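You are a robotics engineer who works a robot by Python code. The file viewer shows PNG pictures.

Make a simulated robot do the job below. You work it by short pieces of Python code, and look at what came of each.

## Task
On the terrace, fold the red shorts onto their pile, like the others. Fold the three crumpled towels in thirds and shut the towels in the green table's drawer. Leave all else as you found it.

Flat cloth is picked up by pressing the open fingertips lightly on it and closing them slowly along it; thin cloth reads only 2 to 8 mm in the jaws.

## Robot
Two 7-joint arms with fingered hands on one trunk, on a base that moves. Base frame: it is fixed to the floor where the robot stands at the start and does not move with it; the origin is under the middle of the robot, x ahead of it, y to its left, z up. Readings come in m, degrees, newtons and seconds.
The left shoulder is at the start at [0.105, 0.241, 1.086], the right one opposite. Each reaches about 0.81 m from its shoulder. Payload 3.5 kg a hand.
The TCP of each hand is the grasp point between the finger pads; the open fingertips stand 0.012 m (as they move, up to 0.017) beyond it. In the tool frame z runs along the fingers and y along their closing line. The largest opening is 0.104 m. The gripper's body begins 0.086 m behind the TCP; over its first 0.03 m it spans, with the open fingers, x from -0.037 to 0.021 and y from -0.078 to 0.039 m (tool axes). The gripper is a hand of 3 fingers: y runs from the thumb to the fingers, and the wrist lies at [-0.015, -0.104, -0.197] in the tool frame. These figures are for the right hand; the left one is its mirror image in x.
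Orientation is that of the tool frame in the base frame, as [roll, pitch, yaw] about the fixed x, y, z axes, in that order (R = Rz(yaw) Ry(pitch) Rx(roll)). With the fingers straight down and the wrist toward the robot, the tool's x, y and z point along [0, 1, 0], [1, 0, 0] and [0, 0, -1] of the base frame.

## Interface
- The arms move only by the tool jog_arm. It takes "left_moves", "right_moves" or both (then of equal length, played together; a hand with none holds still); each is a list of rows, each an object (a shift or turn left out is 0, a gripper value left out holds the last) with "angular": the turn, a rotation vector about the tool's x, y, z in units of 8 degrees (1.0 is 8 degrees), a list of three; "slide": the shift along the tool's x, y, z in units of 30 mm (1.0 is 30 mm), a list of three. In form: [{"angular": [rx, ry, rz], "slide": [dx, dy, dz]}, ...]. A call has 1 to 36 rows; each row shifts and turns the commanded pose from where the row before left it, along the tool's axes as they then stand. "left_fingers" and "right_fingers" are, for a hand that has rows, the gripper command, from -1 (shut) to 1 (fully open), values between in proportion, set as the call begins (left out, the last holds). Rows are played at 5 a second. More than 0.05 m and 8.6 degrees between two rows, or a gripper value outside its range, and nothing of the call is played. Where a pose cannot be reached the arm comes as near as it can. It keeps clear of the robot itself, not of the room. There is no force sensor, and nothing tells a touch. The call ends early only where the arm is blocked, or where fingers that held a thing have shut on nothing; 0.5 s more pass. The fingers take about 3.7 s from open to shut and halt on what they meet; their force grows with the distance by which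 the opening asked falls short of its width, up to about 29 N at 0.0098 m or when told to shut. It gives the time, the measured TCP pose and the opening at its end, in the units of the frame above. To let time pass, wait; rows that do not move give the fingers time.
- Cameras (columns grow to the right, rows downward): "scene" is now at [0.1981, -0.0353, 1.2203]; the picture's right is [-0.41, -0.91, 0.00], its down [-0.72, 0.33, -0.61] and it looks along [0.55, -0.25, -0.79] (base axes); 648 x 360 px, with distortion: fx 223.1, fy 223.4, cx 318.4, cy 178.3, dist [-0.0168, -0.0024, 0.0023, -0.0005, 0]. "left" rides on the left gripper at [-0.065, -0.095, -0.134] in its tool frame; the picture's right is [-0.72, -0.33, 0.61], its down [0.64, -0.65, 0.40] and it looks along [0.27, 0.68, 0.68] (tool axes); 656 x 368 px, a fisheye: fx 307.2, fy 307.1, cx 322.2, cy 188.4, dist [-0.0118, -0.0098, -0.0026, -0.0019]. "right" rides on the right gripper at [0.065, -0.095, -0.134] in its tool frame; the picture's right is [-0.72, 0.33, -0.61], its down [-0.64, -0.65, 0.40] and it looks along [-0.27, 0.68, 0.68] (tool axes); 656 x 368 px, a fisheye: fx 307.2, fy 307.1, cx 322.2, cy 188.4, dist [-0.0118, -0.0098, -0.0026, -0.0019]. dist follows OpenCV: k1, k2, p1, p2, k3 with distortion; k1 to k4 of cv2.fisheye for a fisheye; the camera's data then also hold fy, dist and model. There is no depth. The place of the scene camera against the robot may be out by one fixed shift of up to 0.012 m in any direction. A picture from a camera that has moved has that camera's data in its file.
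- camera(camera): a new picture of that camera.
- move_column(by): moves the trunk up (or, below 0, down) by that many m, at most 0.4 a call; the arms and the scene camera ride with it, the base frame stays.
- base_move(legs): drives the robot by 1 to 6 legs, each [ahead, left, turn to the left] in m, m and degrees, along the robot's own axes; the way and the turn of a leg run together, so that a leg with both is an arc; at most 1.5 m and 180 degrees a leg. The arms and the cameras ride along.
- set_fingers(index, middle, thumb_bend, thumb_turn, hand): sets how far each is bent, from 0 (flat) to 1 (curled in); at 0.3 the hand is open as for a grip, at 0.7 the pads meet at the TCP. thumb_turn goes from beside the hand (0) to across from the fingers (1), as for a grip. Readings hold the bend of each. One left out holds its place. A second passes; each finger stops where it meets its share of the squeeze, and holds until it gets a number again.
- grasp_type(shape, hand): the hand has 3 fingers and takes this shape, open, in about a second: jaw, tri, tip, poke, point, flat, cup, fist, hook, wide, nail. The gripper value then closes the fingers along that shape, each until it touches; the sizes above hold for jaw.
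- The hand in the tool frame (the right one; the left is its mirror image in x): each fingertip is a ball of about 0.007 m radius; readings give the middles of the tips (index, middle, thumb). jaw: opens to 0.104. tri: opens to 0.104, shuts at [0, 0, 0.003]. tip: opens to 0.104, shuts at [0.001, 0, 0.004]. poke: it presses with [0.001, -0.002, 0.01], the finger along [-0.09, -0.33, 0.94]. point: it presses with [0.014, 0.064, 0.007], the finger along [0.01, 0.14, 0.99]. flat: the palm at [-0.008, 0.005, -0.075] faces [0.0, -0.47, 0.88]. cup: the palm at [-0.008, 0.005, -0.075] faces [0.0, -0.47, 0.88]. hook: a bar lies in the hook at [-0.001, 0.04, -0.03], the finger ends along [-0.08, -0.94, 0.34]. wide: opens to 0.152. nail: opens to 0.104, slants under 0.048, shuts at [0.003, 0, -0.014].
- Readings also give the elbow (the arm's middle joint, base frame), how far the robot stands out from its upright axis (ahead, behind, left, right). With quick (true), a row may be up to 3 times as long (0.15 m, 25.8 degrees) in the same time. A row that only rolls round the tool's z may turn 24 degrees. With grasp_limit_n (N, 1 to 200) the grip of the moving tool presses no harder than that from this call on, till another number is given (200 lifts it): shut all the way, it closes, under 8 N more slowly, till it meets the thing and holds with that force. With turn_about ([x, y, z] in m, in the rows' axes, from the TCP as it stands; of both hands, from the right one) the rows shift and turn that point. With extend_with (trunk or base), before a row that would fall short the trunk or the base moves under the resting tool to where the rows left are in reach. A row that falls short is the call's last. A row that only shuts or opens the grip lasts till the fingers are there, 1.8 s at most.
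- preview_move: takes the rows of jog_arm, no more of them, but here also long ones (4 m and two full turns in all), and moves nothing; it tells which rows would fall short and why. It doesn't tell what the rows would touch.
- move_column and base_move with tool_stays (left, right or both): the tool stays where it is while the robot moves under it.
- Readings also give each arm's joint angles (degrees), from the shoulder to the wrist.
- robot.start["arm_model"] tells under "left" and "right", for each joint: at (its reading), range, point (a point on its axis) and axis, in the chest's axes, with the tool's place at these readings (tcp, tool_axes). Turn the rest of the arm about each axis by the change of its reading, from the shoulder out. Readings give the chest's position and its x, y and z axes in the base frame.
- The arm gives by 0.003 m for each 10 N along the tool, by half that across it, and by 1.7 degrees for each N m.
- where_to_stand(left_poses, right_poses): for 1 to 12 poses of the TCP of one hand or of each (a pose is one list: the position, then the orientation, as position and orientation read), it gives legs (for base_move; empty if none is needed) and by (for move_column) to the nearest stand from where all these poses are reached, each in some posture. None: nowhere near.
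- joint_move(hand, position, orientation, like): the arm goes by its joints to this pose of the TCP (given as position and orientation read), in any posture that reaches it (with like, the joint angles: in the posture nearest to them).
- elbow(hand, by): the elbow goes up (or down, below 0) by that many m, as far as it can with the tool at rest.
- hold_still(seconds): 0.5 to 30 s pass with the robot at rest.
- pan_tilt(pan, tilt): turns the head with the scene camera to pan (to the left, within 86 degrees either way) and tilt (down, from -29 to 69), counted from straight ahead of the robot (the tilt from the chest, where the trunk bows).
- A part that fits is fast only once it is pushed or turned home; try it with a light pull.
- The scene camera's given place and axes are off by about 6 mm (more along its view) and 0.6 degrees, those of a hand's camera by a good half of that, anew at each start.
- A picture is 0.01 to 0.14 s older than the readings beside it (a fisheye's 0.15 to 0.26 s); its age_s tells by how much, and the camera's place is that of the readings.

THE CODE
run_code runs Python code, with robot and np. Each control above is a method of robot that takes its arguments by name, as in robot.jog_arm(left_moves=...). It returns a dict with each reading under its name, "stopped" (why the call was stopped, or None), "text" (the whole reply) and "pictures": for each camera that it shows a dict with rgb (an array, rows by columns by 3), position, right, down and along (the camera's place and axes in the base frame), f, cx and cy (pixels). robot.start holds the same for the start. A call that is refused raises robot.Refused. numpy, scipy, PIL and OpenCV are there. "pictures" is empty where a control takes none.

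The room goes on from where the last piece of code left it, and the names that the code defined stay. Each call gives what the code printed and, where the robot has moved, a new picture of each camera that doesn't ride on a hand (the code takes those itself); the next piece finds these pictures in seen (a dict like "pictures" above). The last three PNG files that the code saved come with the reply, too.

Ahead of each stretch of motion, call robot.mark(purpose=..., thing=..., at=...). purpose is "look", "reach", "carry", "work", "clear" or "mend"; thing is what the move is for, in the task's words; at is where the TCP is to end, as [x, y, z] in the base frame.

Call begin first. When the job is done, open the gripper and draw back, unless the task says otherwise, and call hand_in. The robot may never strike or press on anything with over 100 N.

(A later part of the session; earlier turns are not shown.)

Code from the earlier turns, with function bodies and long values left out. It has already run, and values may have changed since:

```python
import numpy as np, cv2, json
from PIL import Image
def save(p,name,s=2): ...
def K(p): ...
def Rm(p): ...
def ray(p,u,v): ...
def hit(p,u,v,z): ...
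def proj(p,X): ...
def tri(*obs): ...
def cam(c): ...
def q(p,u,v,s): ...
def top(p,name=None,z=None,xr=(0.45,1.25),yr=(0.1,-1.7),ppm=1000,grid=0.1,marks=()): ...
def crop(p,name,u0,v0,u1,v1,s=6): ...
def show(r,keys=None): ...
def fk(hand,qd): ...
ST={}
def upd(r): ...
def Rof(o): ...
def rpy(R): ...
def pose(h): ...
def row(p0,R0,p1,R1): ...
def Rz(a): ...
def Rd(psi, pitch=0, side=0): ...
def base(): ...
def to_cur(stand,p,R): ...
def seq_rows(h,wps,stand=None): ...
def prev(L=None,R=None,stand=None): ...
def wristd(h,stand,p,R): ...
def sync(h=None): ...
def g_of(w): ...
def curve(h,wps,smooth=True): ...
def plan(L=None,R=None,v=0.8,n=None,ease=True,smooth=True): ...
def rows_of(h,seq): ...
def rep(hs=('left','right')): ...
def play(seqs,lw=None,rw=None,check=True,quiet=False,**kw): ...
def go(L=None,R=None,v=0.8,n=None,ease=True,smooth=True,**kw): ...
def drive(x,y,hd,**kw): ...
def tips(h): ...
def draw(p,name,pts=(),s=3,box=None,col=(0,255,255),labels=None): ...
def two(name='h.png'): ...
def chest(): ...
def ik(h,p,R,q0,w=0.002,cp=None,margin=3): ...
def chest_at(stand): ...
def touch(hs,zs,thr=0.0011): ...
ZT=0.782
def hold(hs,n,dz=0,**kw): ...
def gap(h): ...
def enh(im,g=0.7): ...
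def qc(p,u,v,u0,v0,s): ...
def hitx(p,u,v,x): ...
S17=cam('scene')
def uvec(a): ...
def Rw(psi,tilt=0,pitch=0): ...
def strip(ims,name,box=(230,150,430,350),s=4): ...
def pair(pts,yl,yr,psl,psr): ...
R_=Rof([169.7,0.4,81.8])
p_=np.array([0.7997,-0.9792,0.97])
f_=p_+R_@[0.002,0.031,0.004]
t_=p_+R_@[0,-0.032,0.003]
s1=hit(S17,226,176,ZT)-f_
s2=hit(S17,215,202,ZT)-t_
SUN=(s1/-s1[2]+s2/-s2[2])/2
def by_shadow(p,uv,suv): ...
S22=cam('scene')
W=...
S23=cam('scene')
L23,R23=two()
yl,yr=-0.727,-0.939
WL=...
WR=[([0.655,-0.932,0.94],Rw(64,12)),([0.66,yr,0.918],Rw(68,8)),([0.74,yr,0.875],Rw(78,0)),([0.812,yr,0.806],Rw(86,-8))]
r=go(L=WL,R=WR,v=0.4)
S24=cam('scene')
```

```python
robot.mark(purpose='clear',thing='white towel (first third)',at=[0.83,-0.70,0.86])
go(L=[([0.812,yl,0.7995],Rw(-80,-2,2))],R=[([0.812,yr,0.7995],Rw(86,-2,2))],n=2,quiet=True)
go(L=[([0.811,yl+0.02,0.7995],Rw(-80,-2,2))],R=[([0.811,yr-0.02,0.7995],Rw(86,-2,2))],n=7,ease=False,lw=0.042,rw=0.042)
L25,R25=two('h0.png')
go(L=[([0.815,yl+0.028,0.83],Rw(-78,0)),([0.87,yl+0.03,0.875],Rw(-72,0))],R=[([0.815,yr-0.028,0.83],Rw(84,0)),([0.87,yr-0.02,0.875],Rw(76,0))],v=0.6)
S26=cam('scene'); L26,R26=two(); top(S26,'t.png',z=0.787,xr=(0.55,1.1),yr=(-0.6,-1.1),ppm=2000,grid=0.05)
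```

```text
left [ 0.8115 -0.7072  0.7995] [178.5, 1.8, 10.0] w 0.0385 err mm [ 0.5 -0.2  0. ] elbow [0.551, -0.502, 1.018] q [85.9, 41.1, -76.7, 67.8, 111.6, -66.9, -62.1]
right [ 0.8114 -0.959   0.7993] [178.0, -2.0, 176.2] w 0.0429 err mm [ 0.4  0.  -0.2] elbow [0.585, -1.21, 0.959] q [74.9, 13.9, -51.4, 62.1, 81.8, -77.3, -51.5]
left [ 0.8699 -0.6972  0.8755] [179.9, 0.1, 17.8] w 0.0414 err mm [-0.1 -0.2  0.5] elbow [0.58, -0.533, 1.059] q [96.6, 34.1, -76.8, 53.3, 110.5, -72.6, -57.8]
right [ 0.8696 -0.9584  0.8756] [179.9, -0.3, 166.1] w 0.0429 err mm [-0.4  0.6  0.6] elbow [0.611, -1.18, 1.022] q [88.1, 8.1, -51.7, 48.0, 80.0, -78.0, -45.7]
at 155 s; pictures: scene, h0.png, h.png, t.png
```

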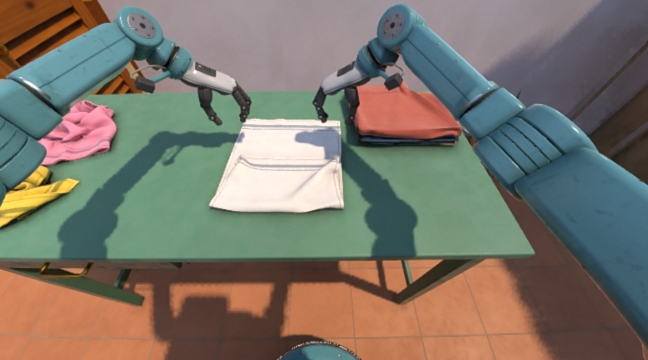

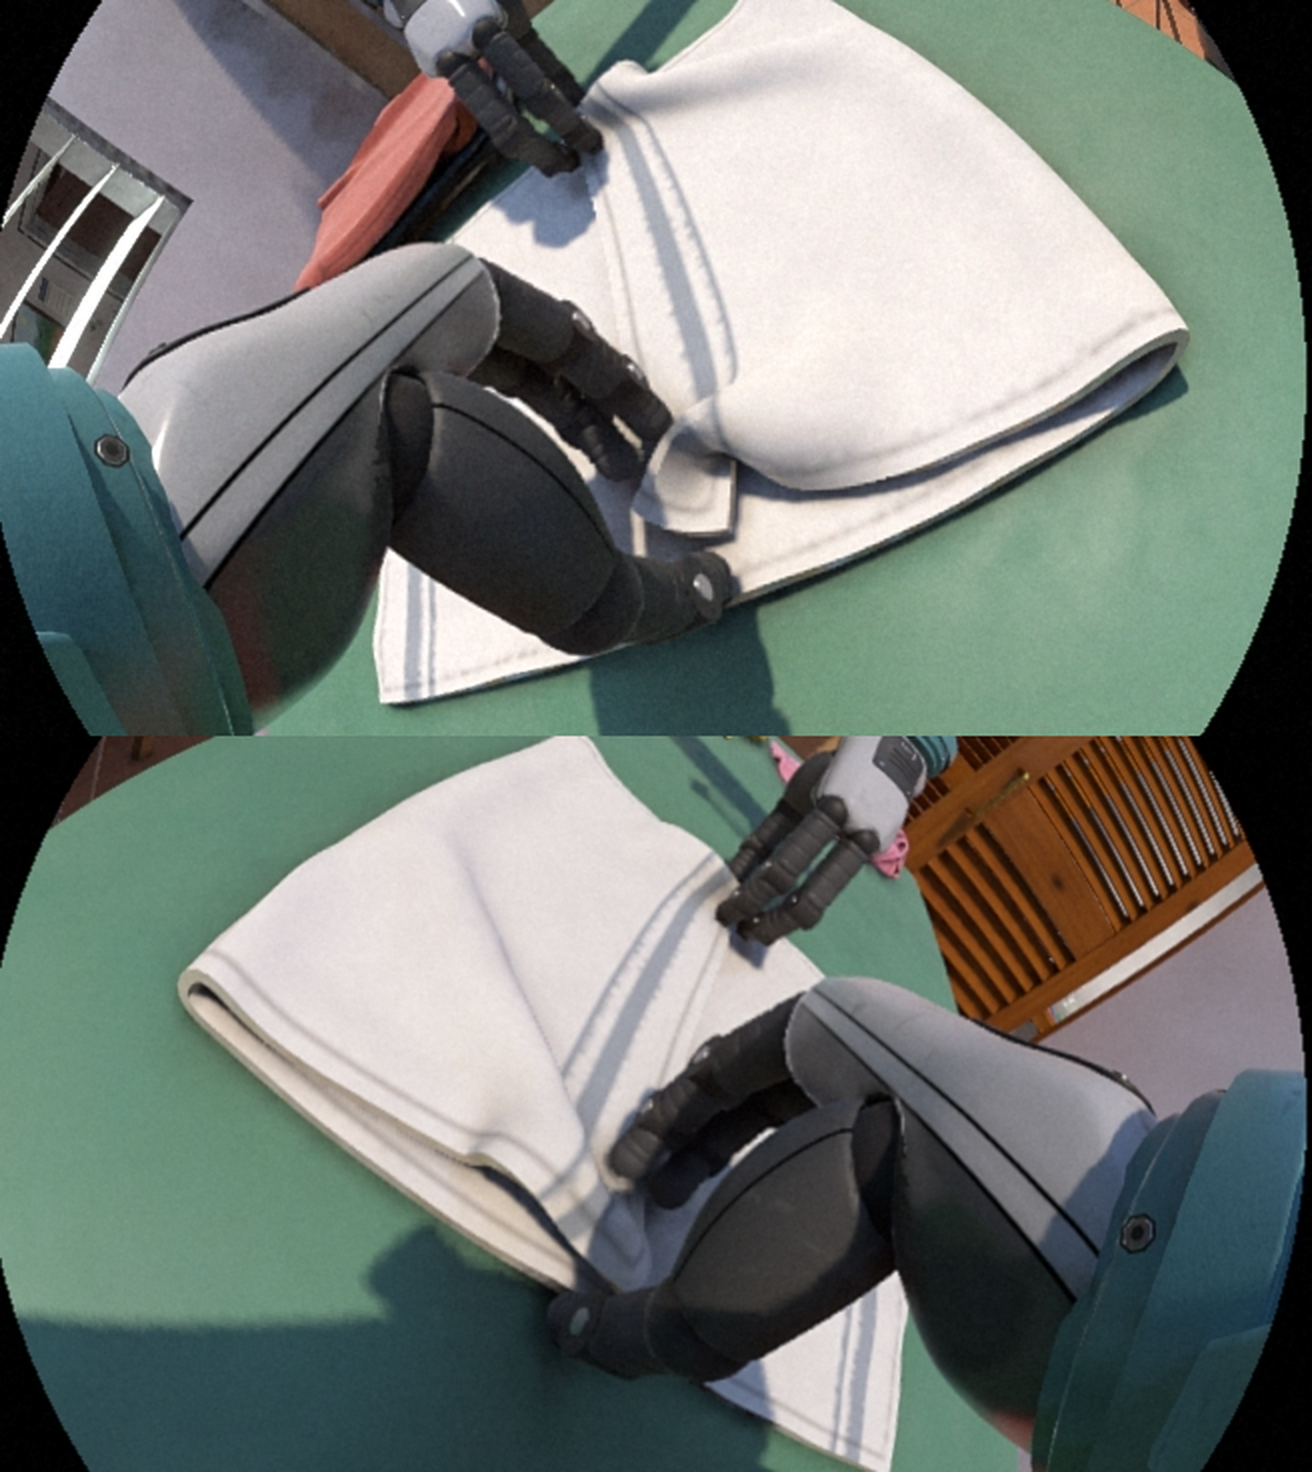

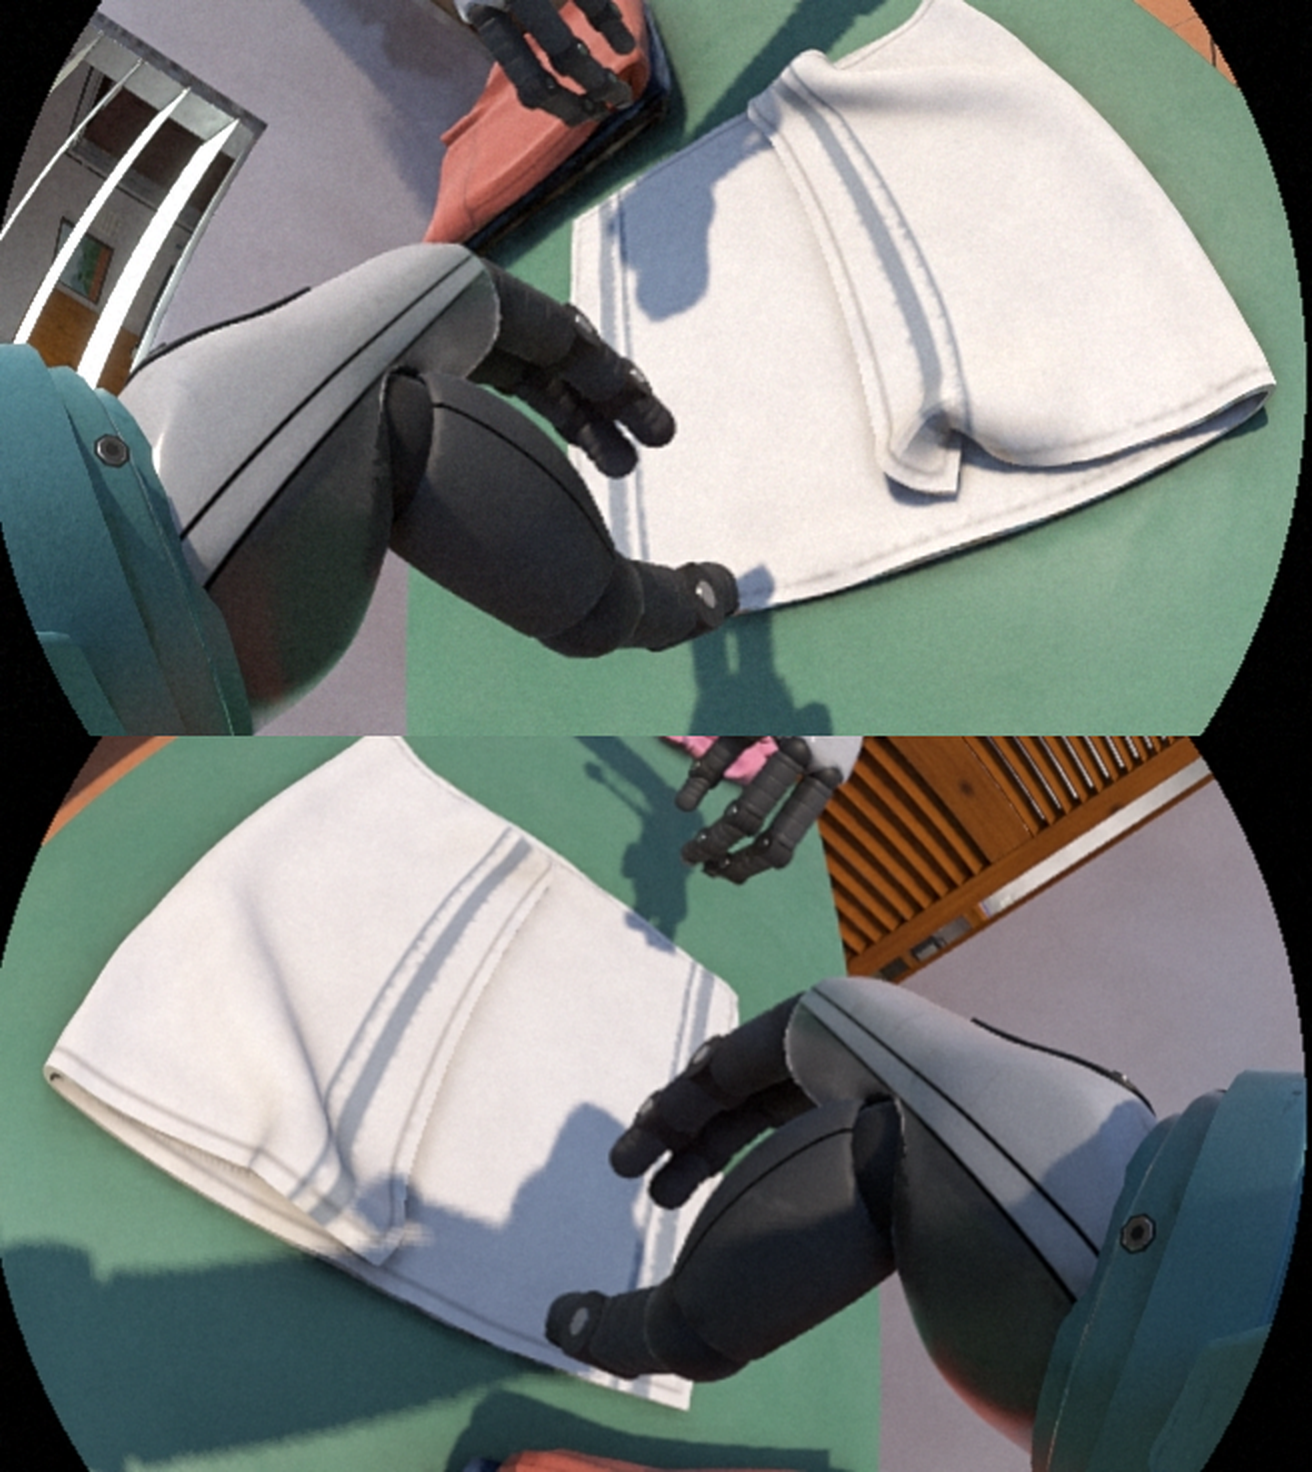

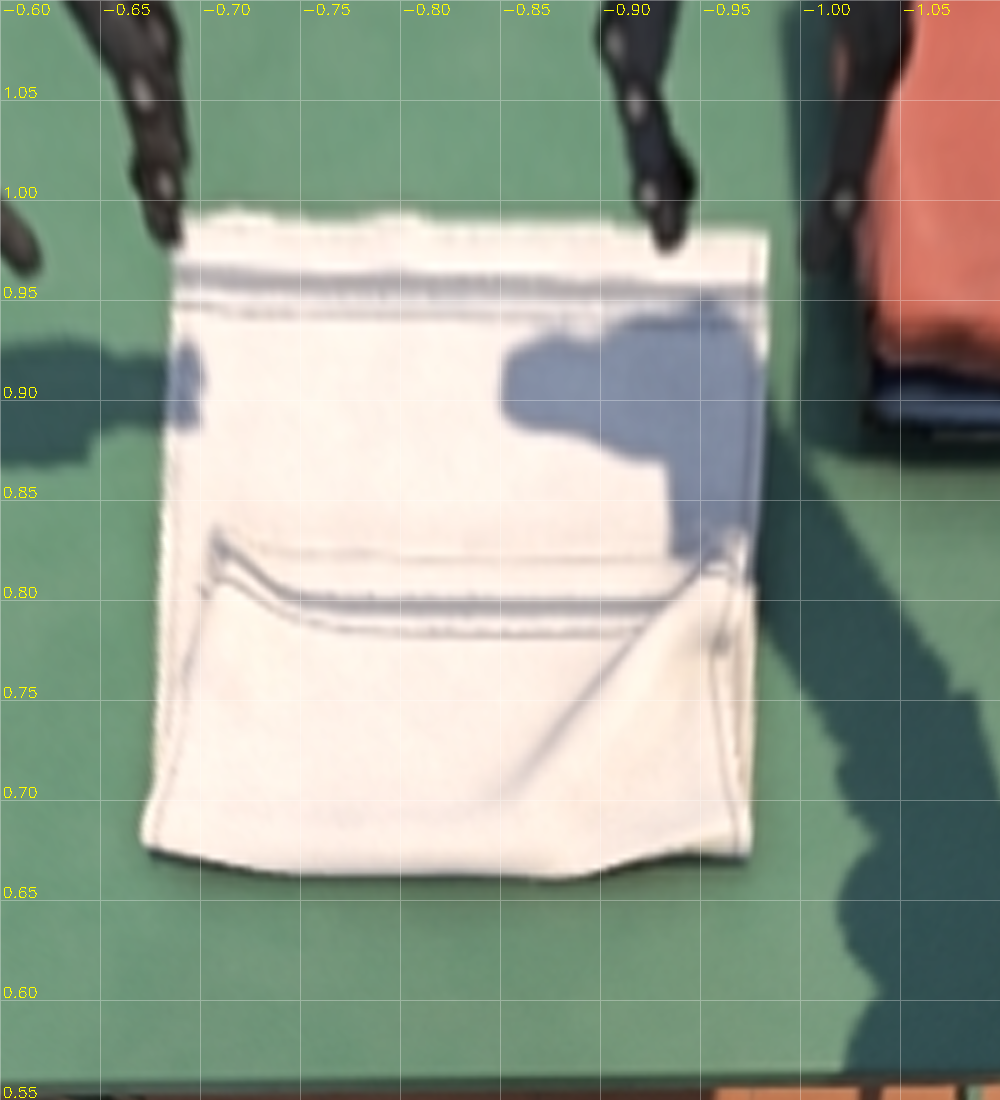

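```python
robot.mark(purpose='work',thing='white towel (smooth the first third)',at=[0.81,-0.64,0.801])
RL,RR=Rd(-86,-6),Rd(86,-6)
go(L=[([0.812,-0.735,0.83],RL),([0.808,-0.732,0.801],RL)],R=[([0.808,-0.925,0.83],RR),([0.804,-0.928,0.801],RR)],v=0.6)
go(L=[([0.812,-0.648,0.801],RL)],R=[([0.806,-1.005,0.801],RR)],v=0.3)
L27,R27=two('h0.png')
```

```text
left [ 0.8089 -0.7323  0.8019] [-174.2, -0.1, 4.0] w 0.0416 err mm [ 0.9 -0.3  0.9] elbow [0.569, -0.522, 1.031] q [90.5, 36.6, -81.8, 69.6, 106.4, -68.8, -59.3]
right [ 0.8043 -0.9275  0.8013] [-174.1, 0.0, 176.0] w 0.0429 err mm [0.3 0.5 0.3] elbow [0.595, -1.183, 0.972] q [78.6, 8.9, -57.4, 62.6, 75.6, -78.0, -43.3]
left [ 0.8125 -0.6492  0.8023] [-174.5, -0.1, 4.1] w 0.0411 err mm [ 0.5 -1.2  1.3] elbow [0.551, -0.497, 1.03] q [88.8, 42.3, -78.0, 62.7, 109.1, -74.9, -71.3]
right [ 0.8059 -1.005   0.8009] [-174.1, -0.1, 176.0] w 0.042 err mm [-0.1  0.  -0.1] elbow [0.583, -1.239, 0.969] q [76.7, 19.7, -55.5, 68.7, 79.9, -80.3, -47.9]
at 158 s; pictures: scene, h0.png
```

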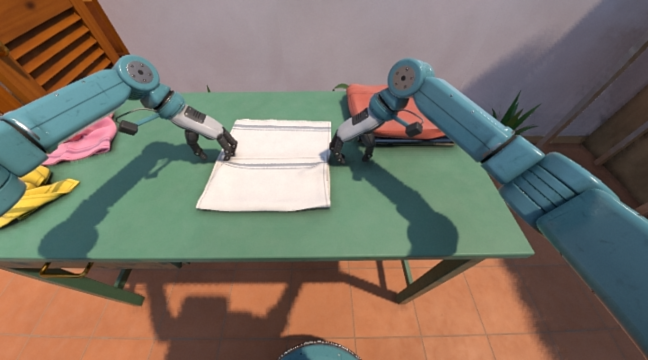

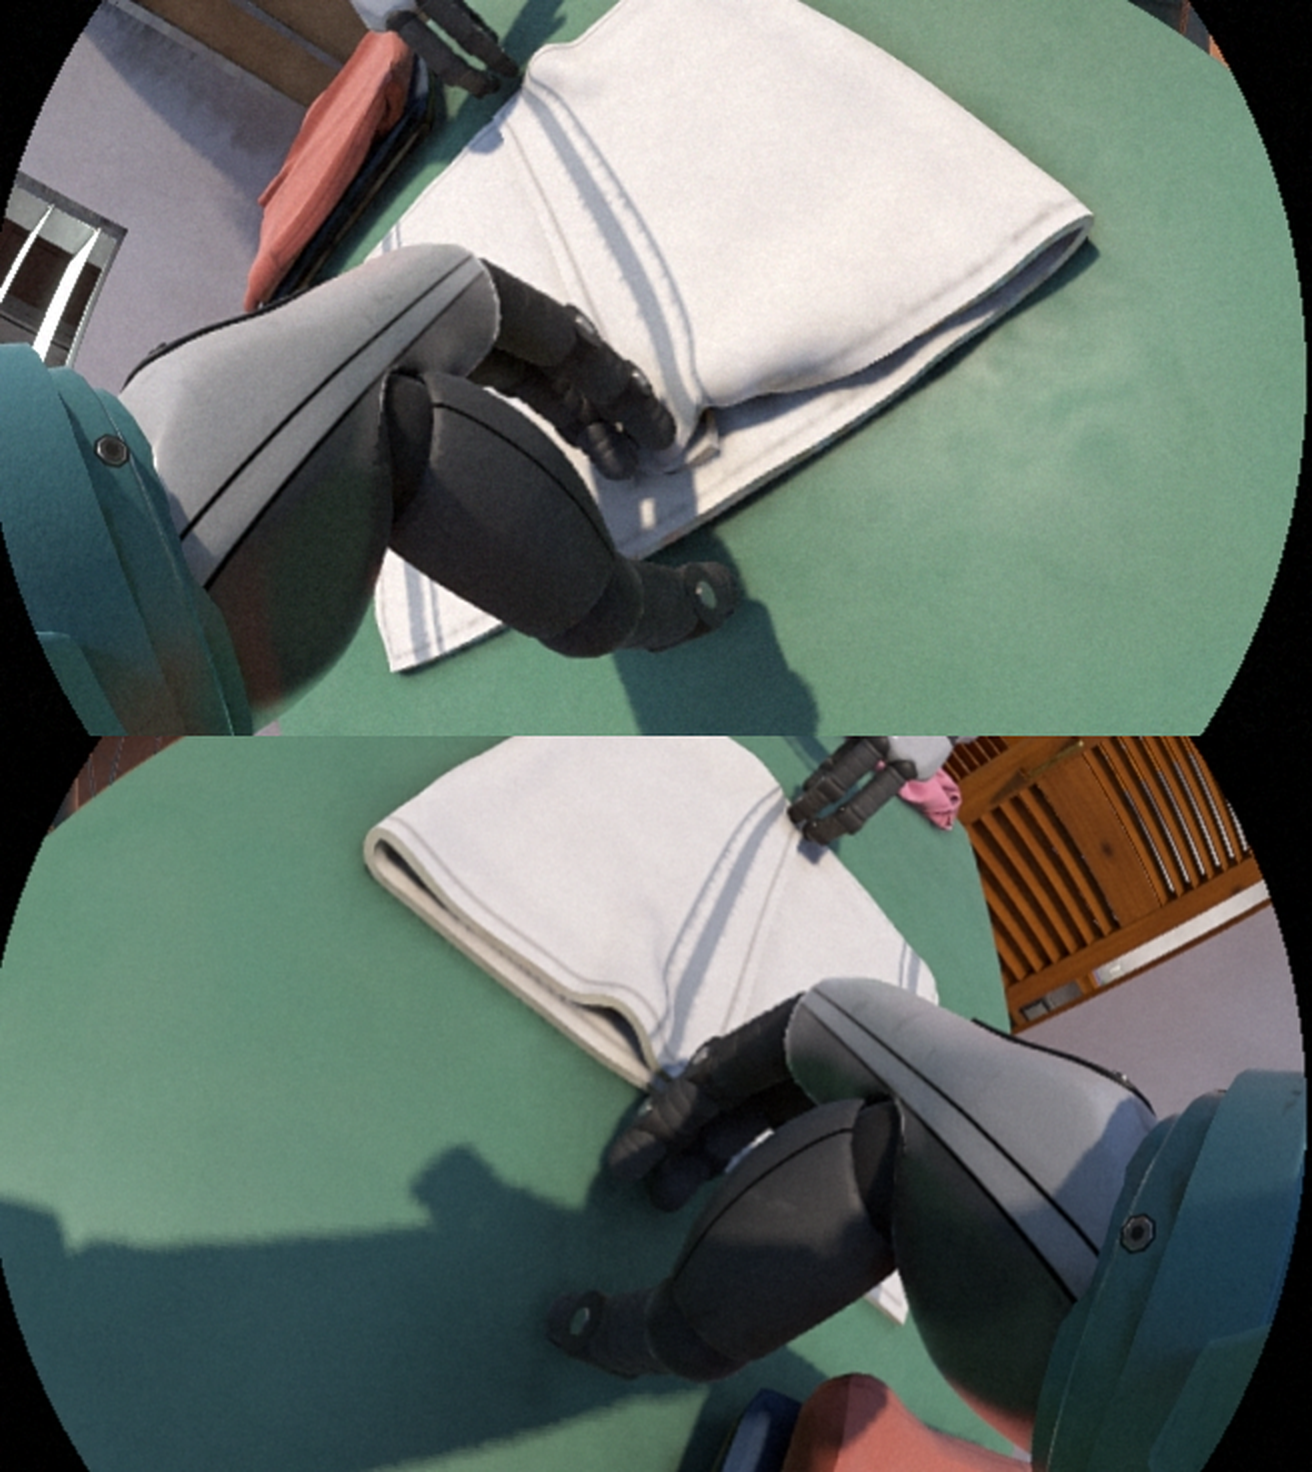

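```python
robot.mark(purpose='reach',thing='white towel (far corners)',at=[0.96,-0.68,0.794])
go(L=[([0.82,-0.648,0.83],Rd(-80,-3)),([0.915,-0.66,0.865],Rd(-50,2))],R=[([0.815,-0.995,0.83],Rd(80,-3)),([0.905,-0.935,0.865],Rd(50,2))],v=0.7,lw=0.04,rw=0.04)
S28=cam('scene'); L28,R28=two()
def tops(ps,name,**kw):
    ims=[]
    for p in ps: top(p,'_t.png',**kw); ims.append(np.array(Image.open('_t.png')))
    import os; os.remove('_t.png')
    Image.fromarray(np.hstack(ims)).save(name)
tops([L28,S28,R28],'t.png',z=0.787,xr=(0.62,1.03),yr=(-0.61,-1.0),ppm=1650,grid=0.05)
```

```text
left [ 0.9155 -0.6603  0.8652] [178.0, -0.1, 39.8] w 0.0405 err mm [ 0.5 -0.3  0.2] elbow [0.578, -0.53, 1.055] q [95.9, 34.8, -77.2, 48.8, 105.2, -61.4, -43.3]
right [ 0.9056 -0.9348  0.8649] [177.8, 0.1, 140.0] w 0.0403 err mm [ 0.6  0.2 -0.1] elbow [0.608, -1.171, 1.007] q [85.7, 6.5, -53.4, 52.6, 63.7, -65.9, -15.4]
at 161 s; pictures: scene, h.png, t.png
```

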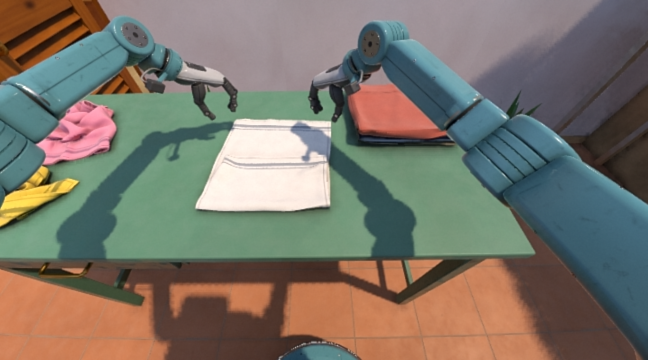

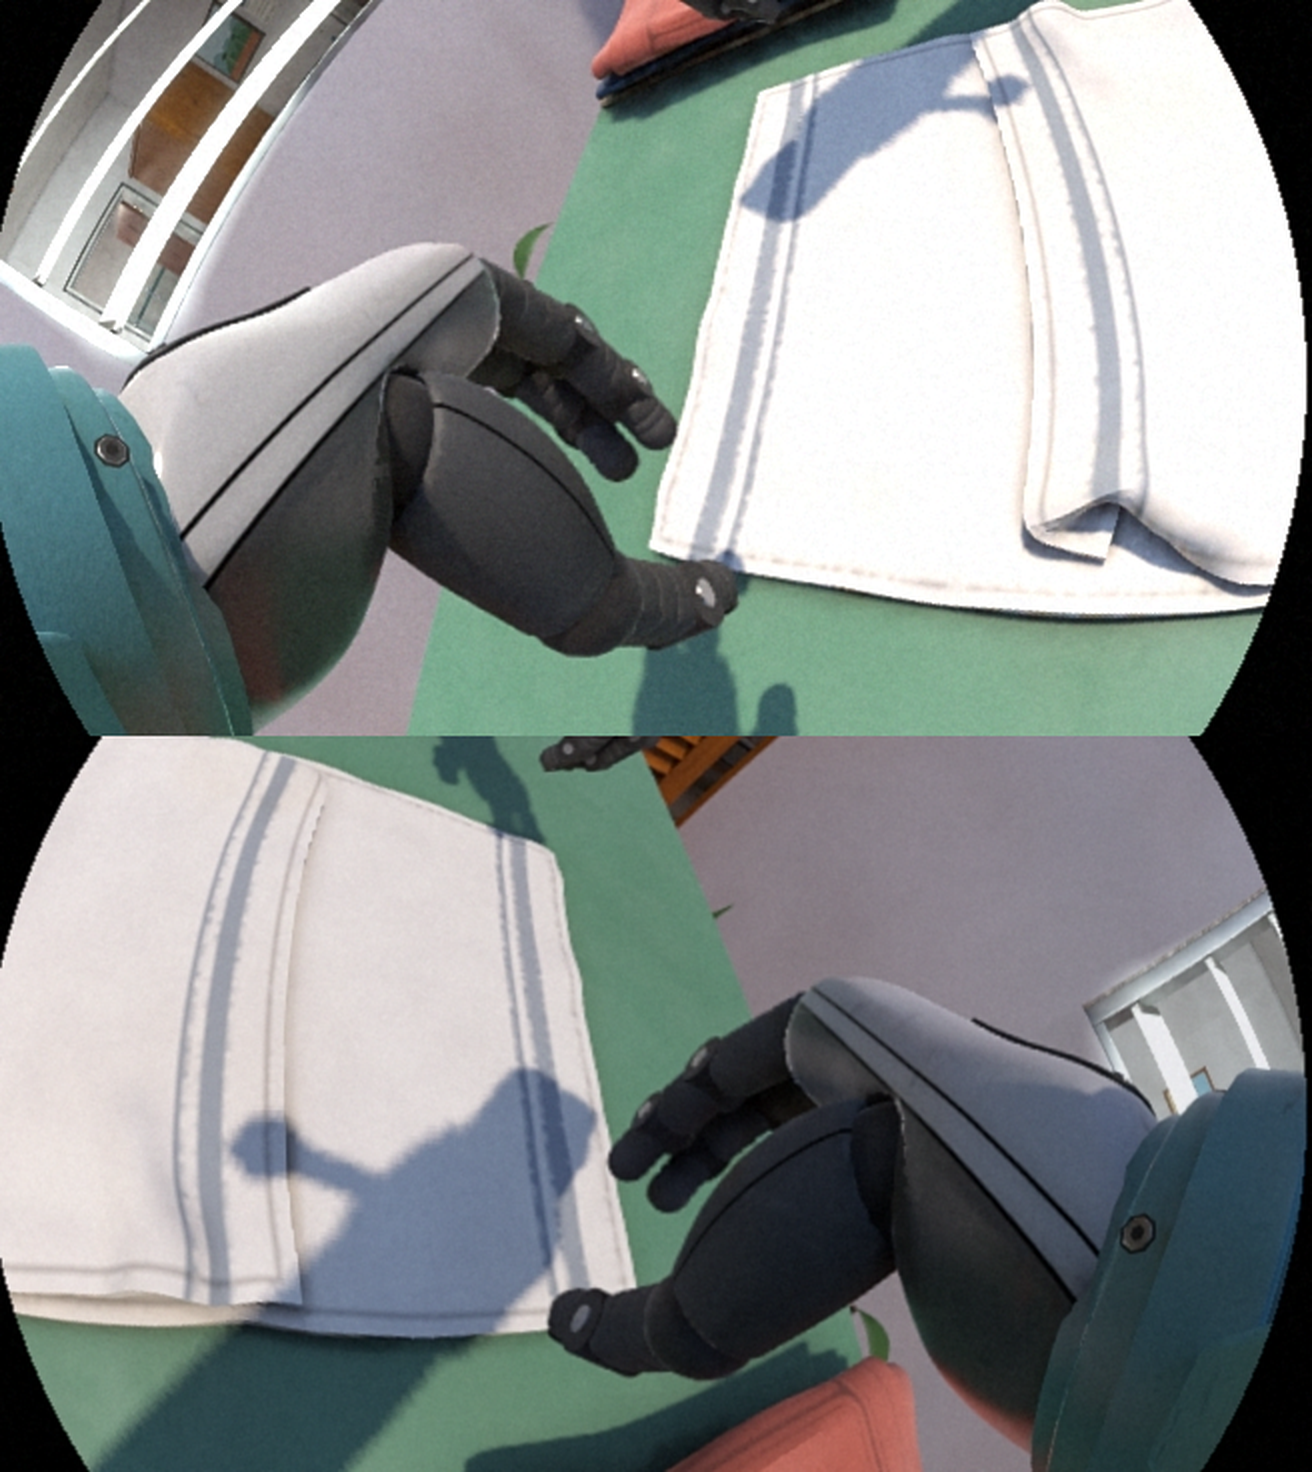

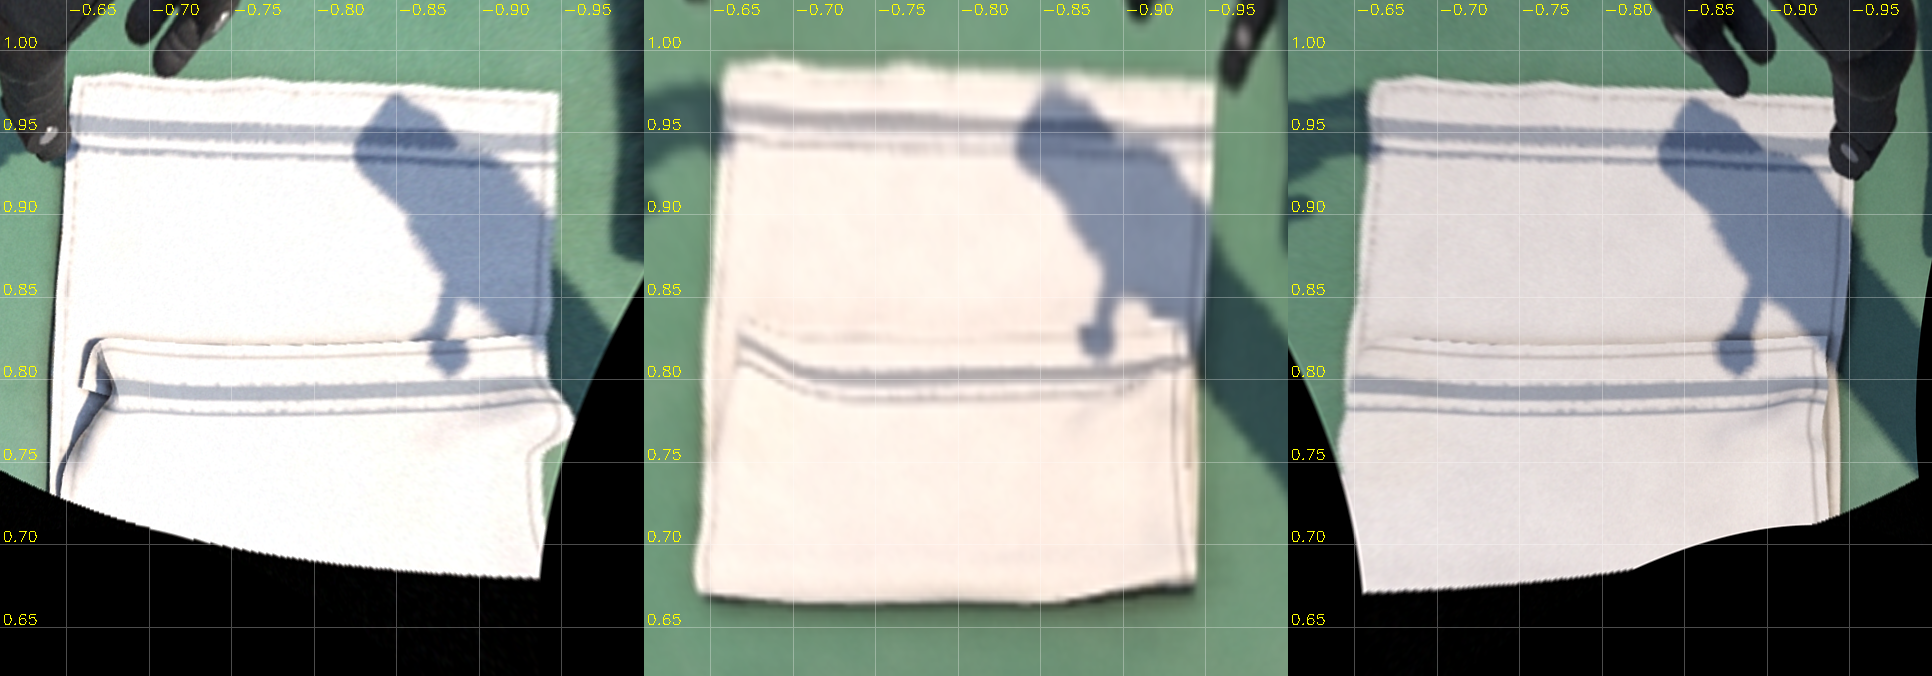

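```python
drive(0.25,-0.81,0,tool_stays='both')
PL=np.array([0.966,-0.674]); PR=np.array([0.954,-0.934]); RL,RR=Rd(-12,0),Rd(8,0)
r=go(L=[([*PL,0.825],RL),([*PL,0.7925],RL)],R=[([*PR,0.825],RR),([*PR,0.7925],RR)],v=0.7)
def snap(): return [cam('left')['rgb'],cam('right')['rgb']]
def strips(rows,name,s=3):
    im=np.vstack([np.hstack([a[150:368,200:470],b[150:368,186:456]]) for a,b in rows]); Image.fromarray(im).resize((im.shape[1]*s,im.shape[0]*s),Image.BICUBIC).save(name)
ims=[snap()]
if r:
    hold(['left','right'],4,lw=0.02,rw=0.02); ims.append(snap()); print(ST['left_fingertips'],ST['right_fingertips'])
strips(ims,'c.png')
```

```text
base [ 0.2478 -0.8138 -0.    ] None
left [ 0.966  -0.6737  0.7941] [179.8, -0.1, 78.1] w 0.0405 err mm [0.  0.3 1.6] elbow [0.64, -0.482, 1.043] q [95.7, 22.4, -95.0, 62.3, 64.1, -48.1, 39.3]
right [ 0.954  -0.9337  0.7942] [179.9, 0.0, 98.0] w 0.0403 err mm [0.  0.3 1.7] elbow [0.621, -1.117, 0.96] q [75.2, 17.0, -55.6, 66.9, 35.6, -67.9, 32.5]
left [ 0.966  -0.6736  0.7936] [179.8, -0.1, 78.1] w 0.0106 err mm [0.  0.4 1.1] elbow [0.64, -0.482, 1.043] q [95.7, 22.4, -95.1, 62.4, 64.1, -48.1, 39.3]
right [ 0.9538 -0.9337  0.7937] [179.9, 0.0, 98.0] w 0.0123 err mm [-0.2  0.3  1.2] elbow [0.621, -1.117, 0.959] q [75.2, 17.1, -55.7, 67.0, 35.5, -67.9, 32.5]
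[[-0.0056, 0.0107, 0.0044], [0.011, 0.0125, 0.0042], [-0.0016, -0.0092, 0.0022]] [[0.0059, 0.0118, 0.0044], [-0.011, 0.0131, 0.0038], [0.001, -0.011, 0.0019]]
at 168 s; pictures: scene, c.png
```

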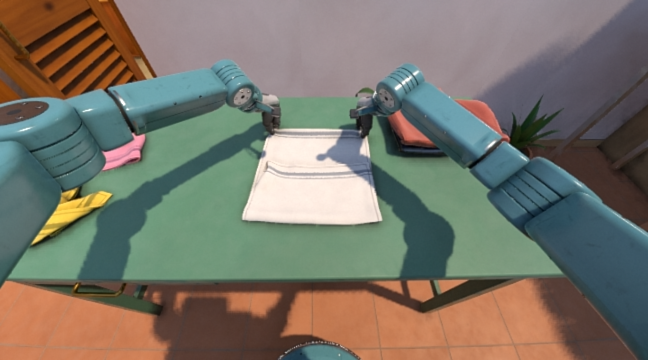

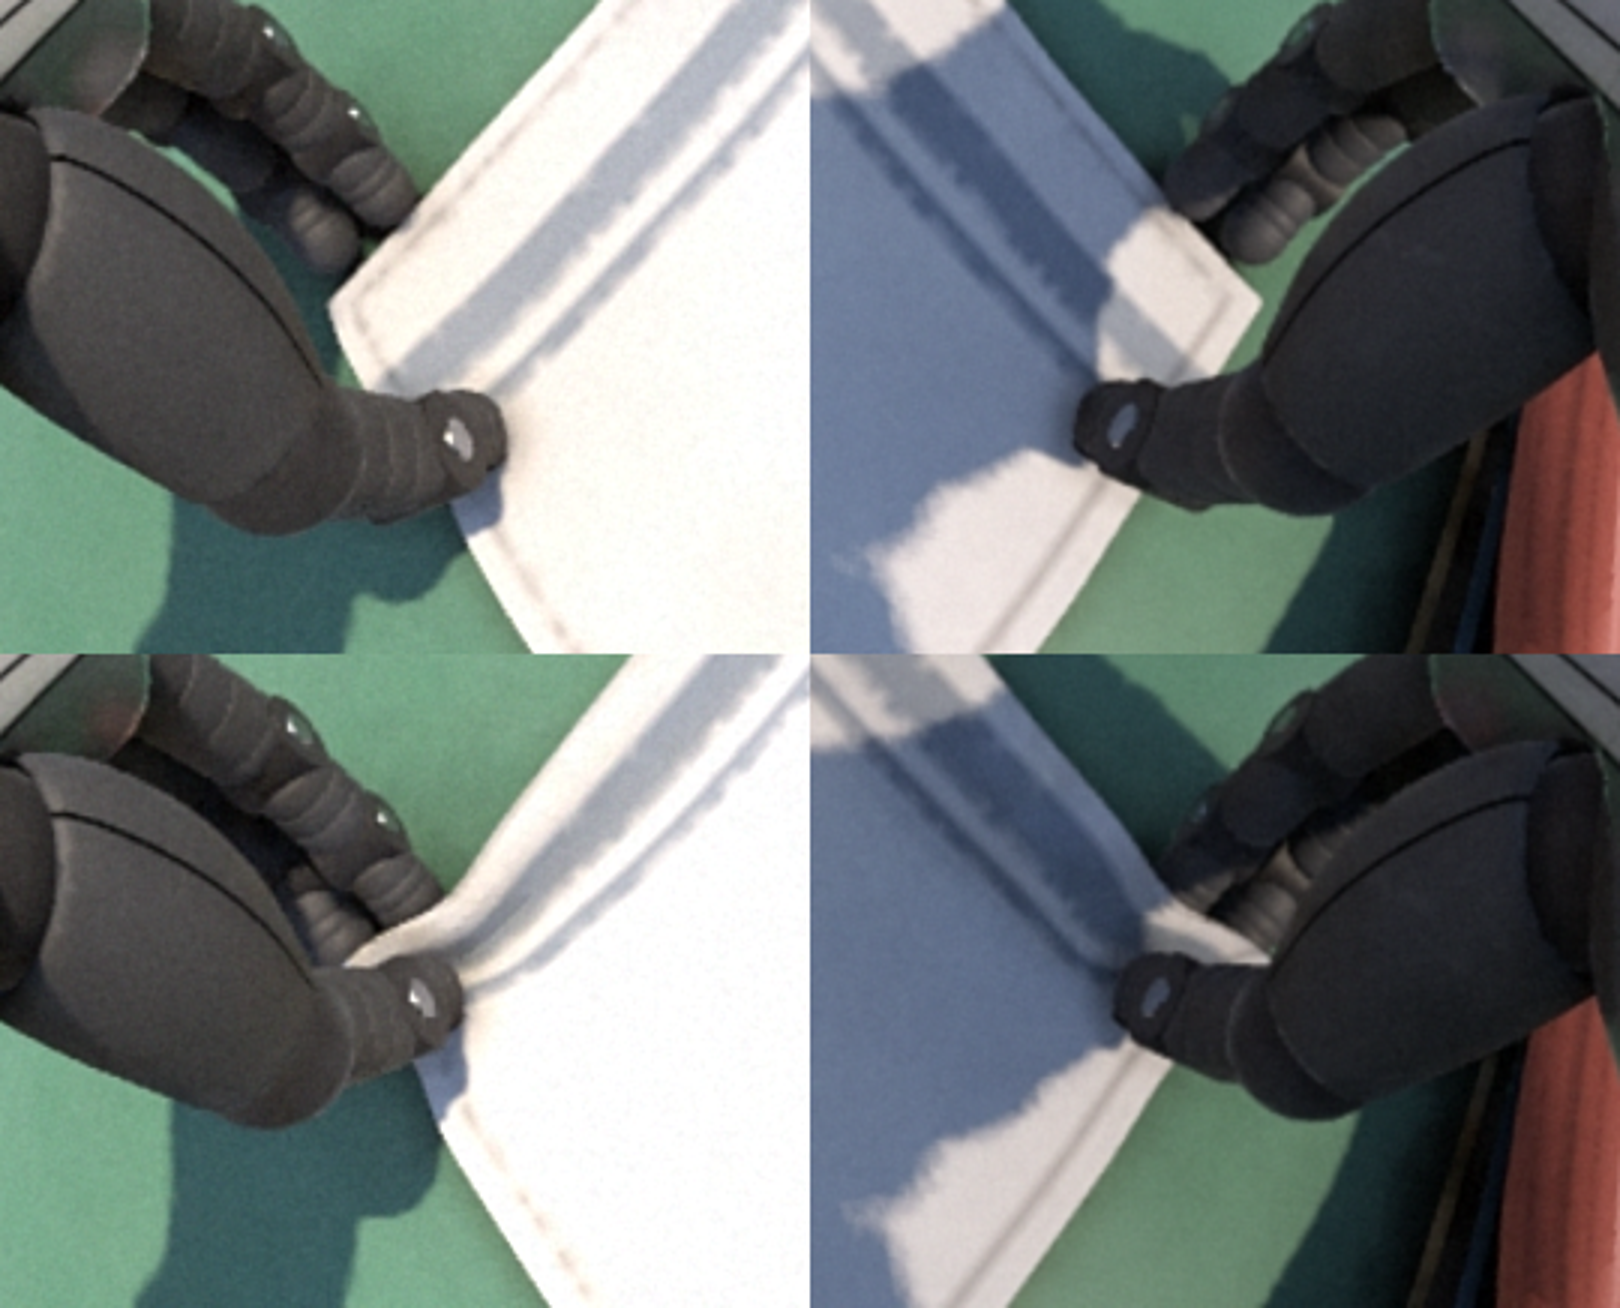

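```python
robot.mark(purpose='work',thing='white towel (fold second third)',at=[0.72,-0.665,0.815])
hold(['left','right'],3,dz=-0.0005,lw=0,rw=0,quiet=True); print(gap('left'),gap('right'))
S29=cam('scene'); top(S29,'t0.png',z=0.79,xr=(0.6,1.03),yr=(-0.6,-1.0),ppm=2000,grid=0.05)
if min(gap('left'),gap('right'))>0.0085:
    pts=[(0.935,0.83,6),(0.85,0.885,20),(0.775,0.862,30)]
    r=go(L=[([x+0.004,-0.674+0.06*(0.96-x)*0.6,z],Rw(-12,t)) for x,z,t in pts],R=[([x-0.004,-0.934+0.06*(0.96-x)*0.6,z],Rw(8,t)) for x,z,t in pts],v=0.4); print(gap('left'),gap('right'))
S30=cam('scene'); L30,R30=two(); top(S30,'t.png',z=0.79,xr=(0.6,1.03),yr=(-0.6,-1.0),ppm=2000,grid=0.05)
```

```text
0.0139 0.016
left [ 0.7788 -0.667   0.8619] [150.5, -5.8, 79.6] w 0.0033 err mm [-0.2  0.3 -0.1] elbow [0.562, -0.357, 1.033] q [90.7, 50.2, -101.0, 136.6, 1.1, -78.5, 87.5]
right [ 0.7713 -0.9272  0.8618] [150.2, 3.9, 96.9] w 0.0009 err mm [ 0.3  0.1 -0.2] elbow [0.528, -1.22, 0.905] q [54.8, 38.7, -64.2, 136.1, -6.7, -87.0, 63.4]
0.0128 0.0149
at 173 s; pictures: scene, t0.png, h.png, t.png
```

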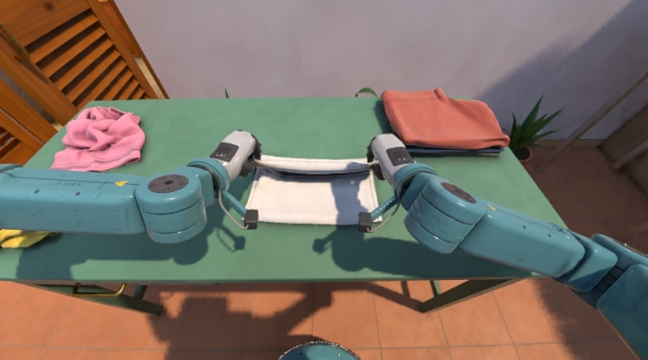

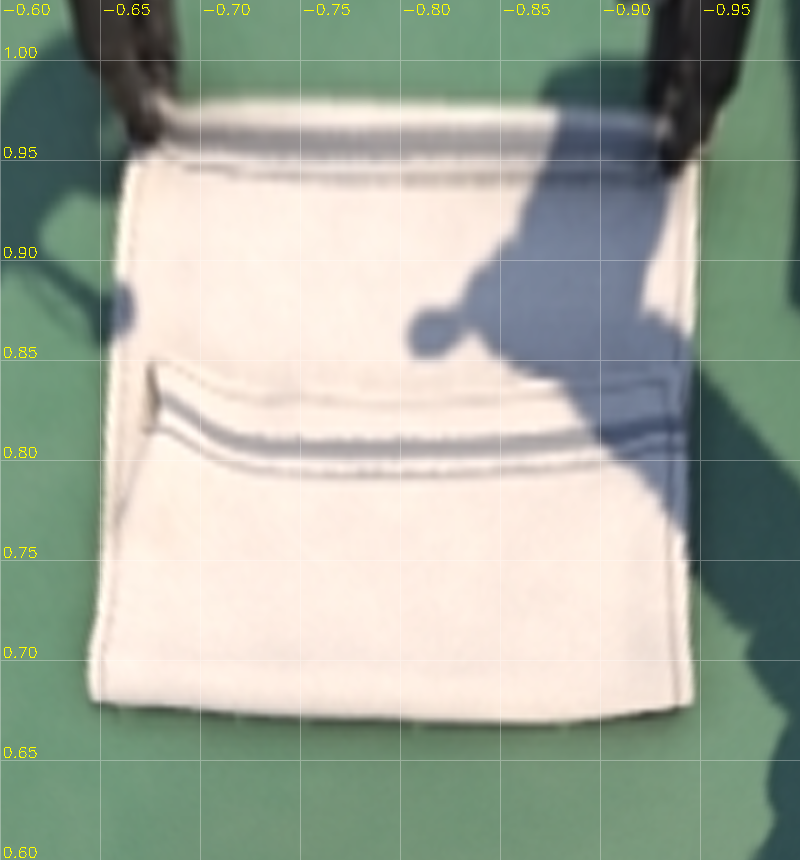

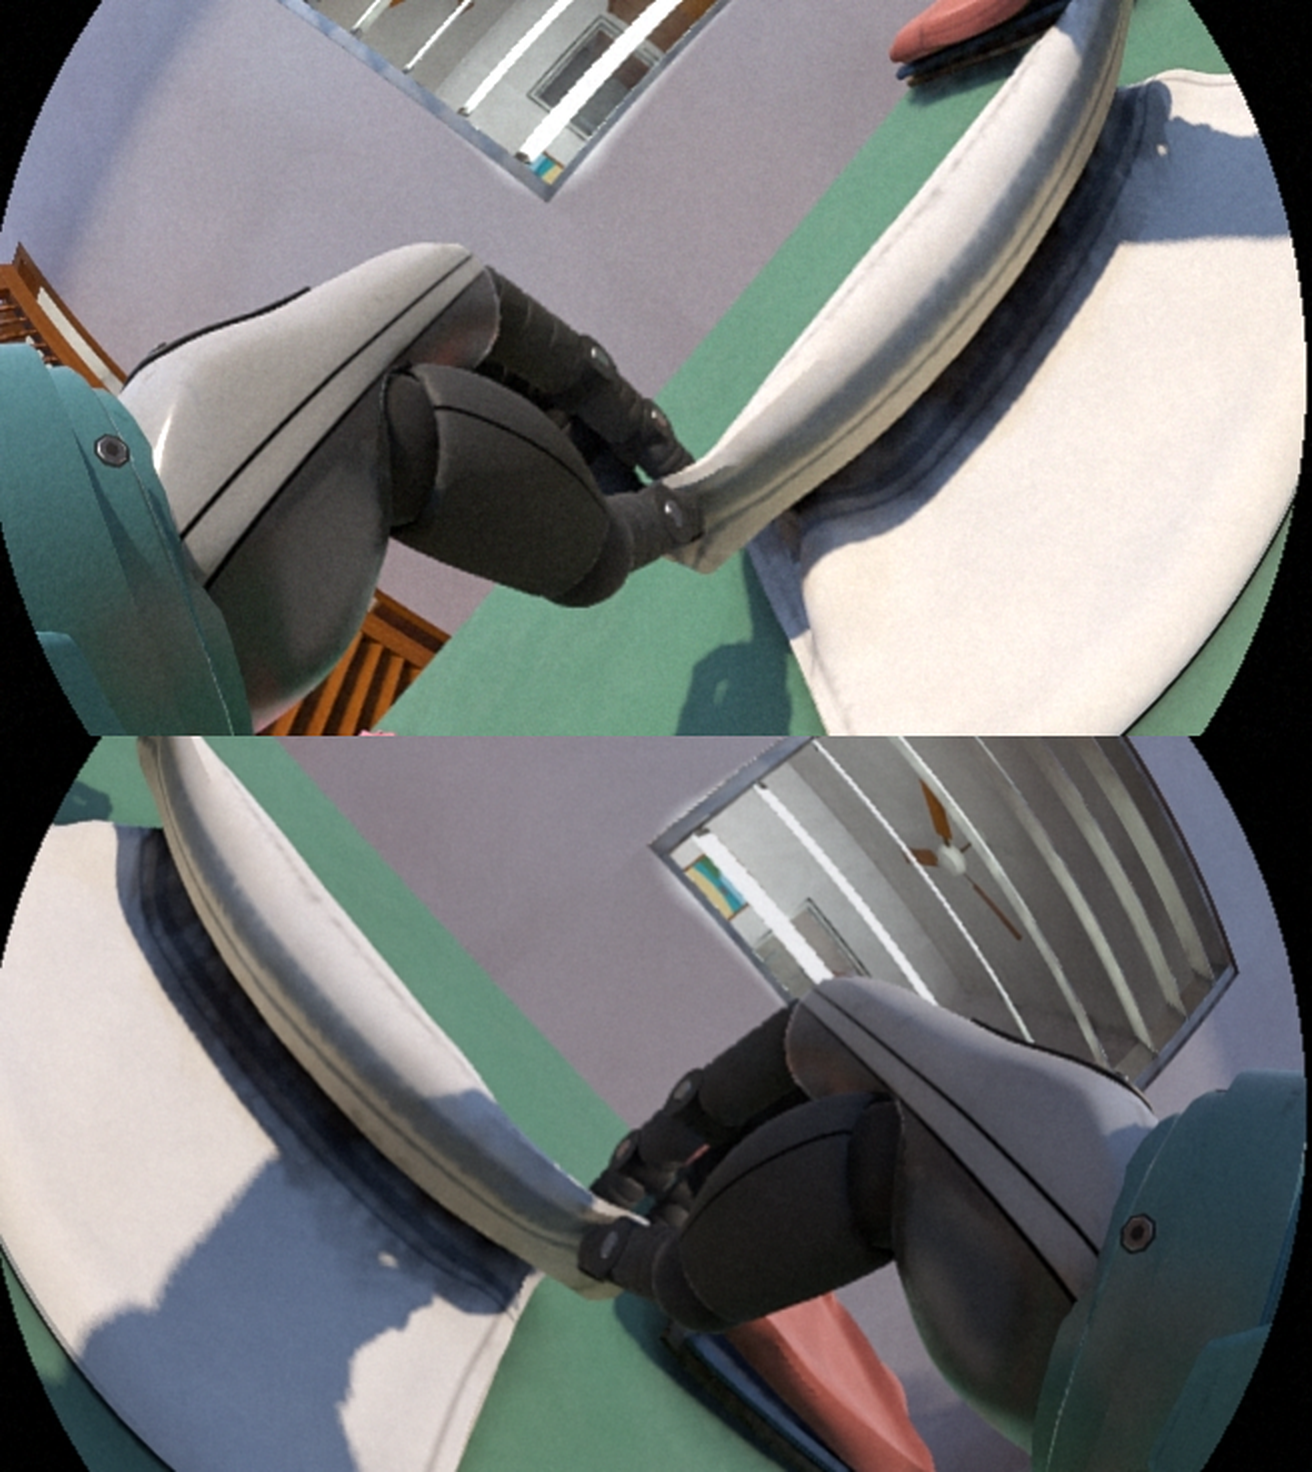

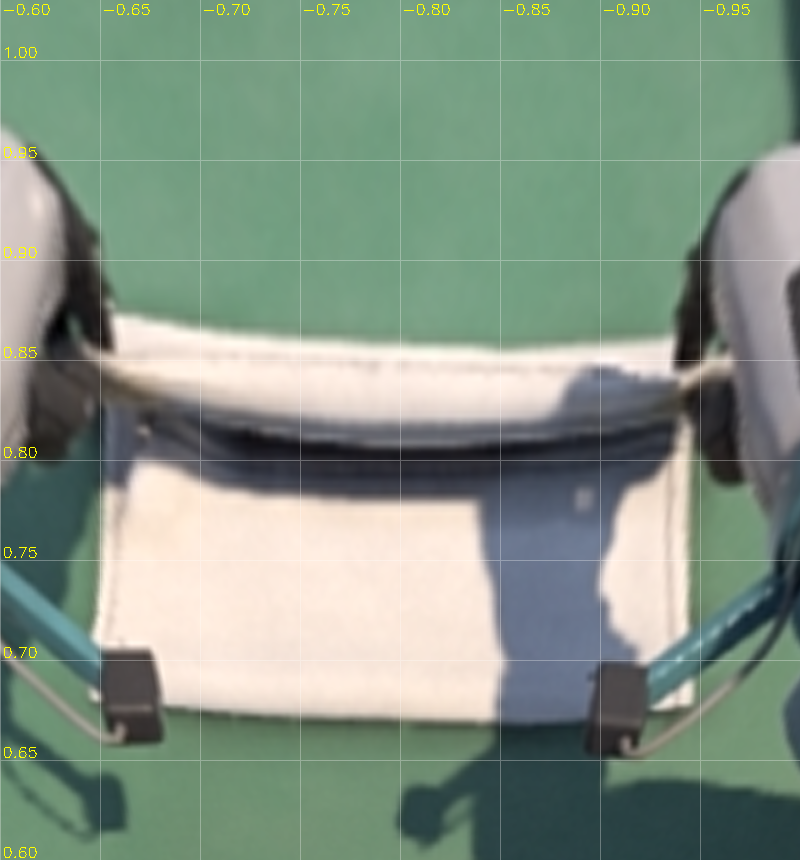

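```python
r=go(L=[([0.738,-0.664,0.828],Rw(-18,26)),([0.720,-0.663,0.813],Rw(-20,22))],R=[([0.735,-0.924,0.828],Rw(14,26)),([0.718,-0.923,0.813],Rw(16,22))],v=0.35)
if r:
    ims=[snap()]
    hold(['left','right'],6,dz=0.002,lw=0.034,rw=0.034,quiet=True); ims.append(snap()); strips(ims,'c.png')
S31=cam('scene'); L31,R31=two(); top(S31,'t.png',z=0.795,xr=(0.6,0.95),yr=(-0.6,-1.0),ppm=2400,grid=0.05)
```

```text
left [ 0.7192 -0.6628  0.8127] [159.1, -7.3, 71.2] w 0.0033 err mm [-0.8  0.2 -0.3] elbow [0.541, -0.34, 1.025] q [88.0, 54.6, -107.0, 141.9, 0.8, -73.7, 83.7]
right [ 0.7178 -0.9231  0.8128] [158.9, 6.0, 104.6] w 0.0007 err mm [-0.2 -0.1 -0.2] elbow [0.508, -1.235, 0.901] q [51.1, 42.4, -68.6, 140.2, -3.0, -85.3, 61.1]
at 176 s; pictures: scene, c.png, h.png, t.png
```

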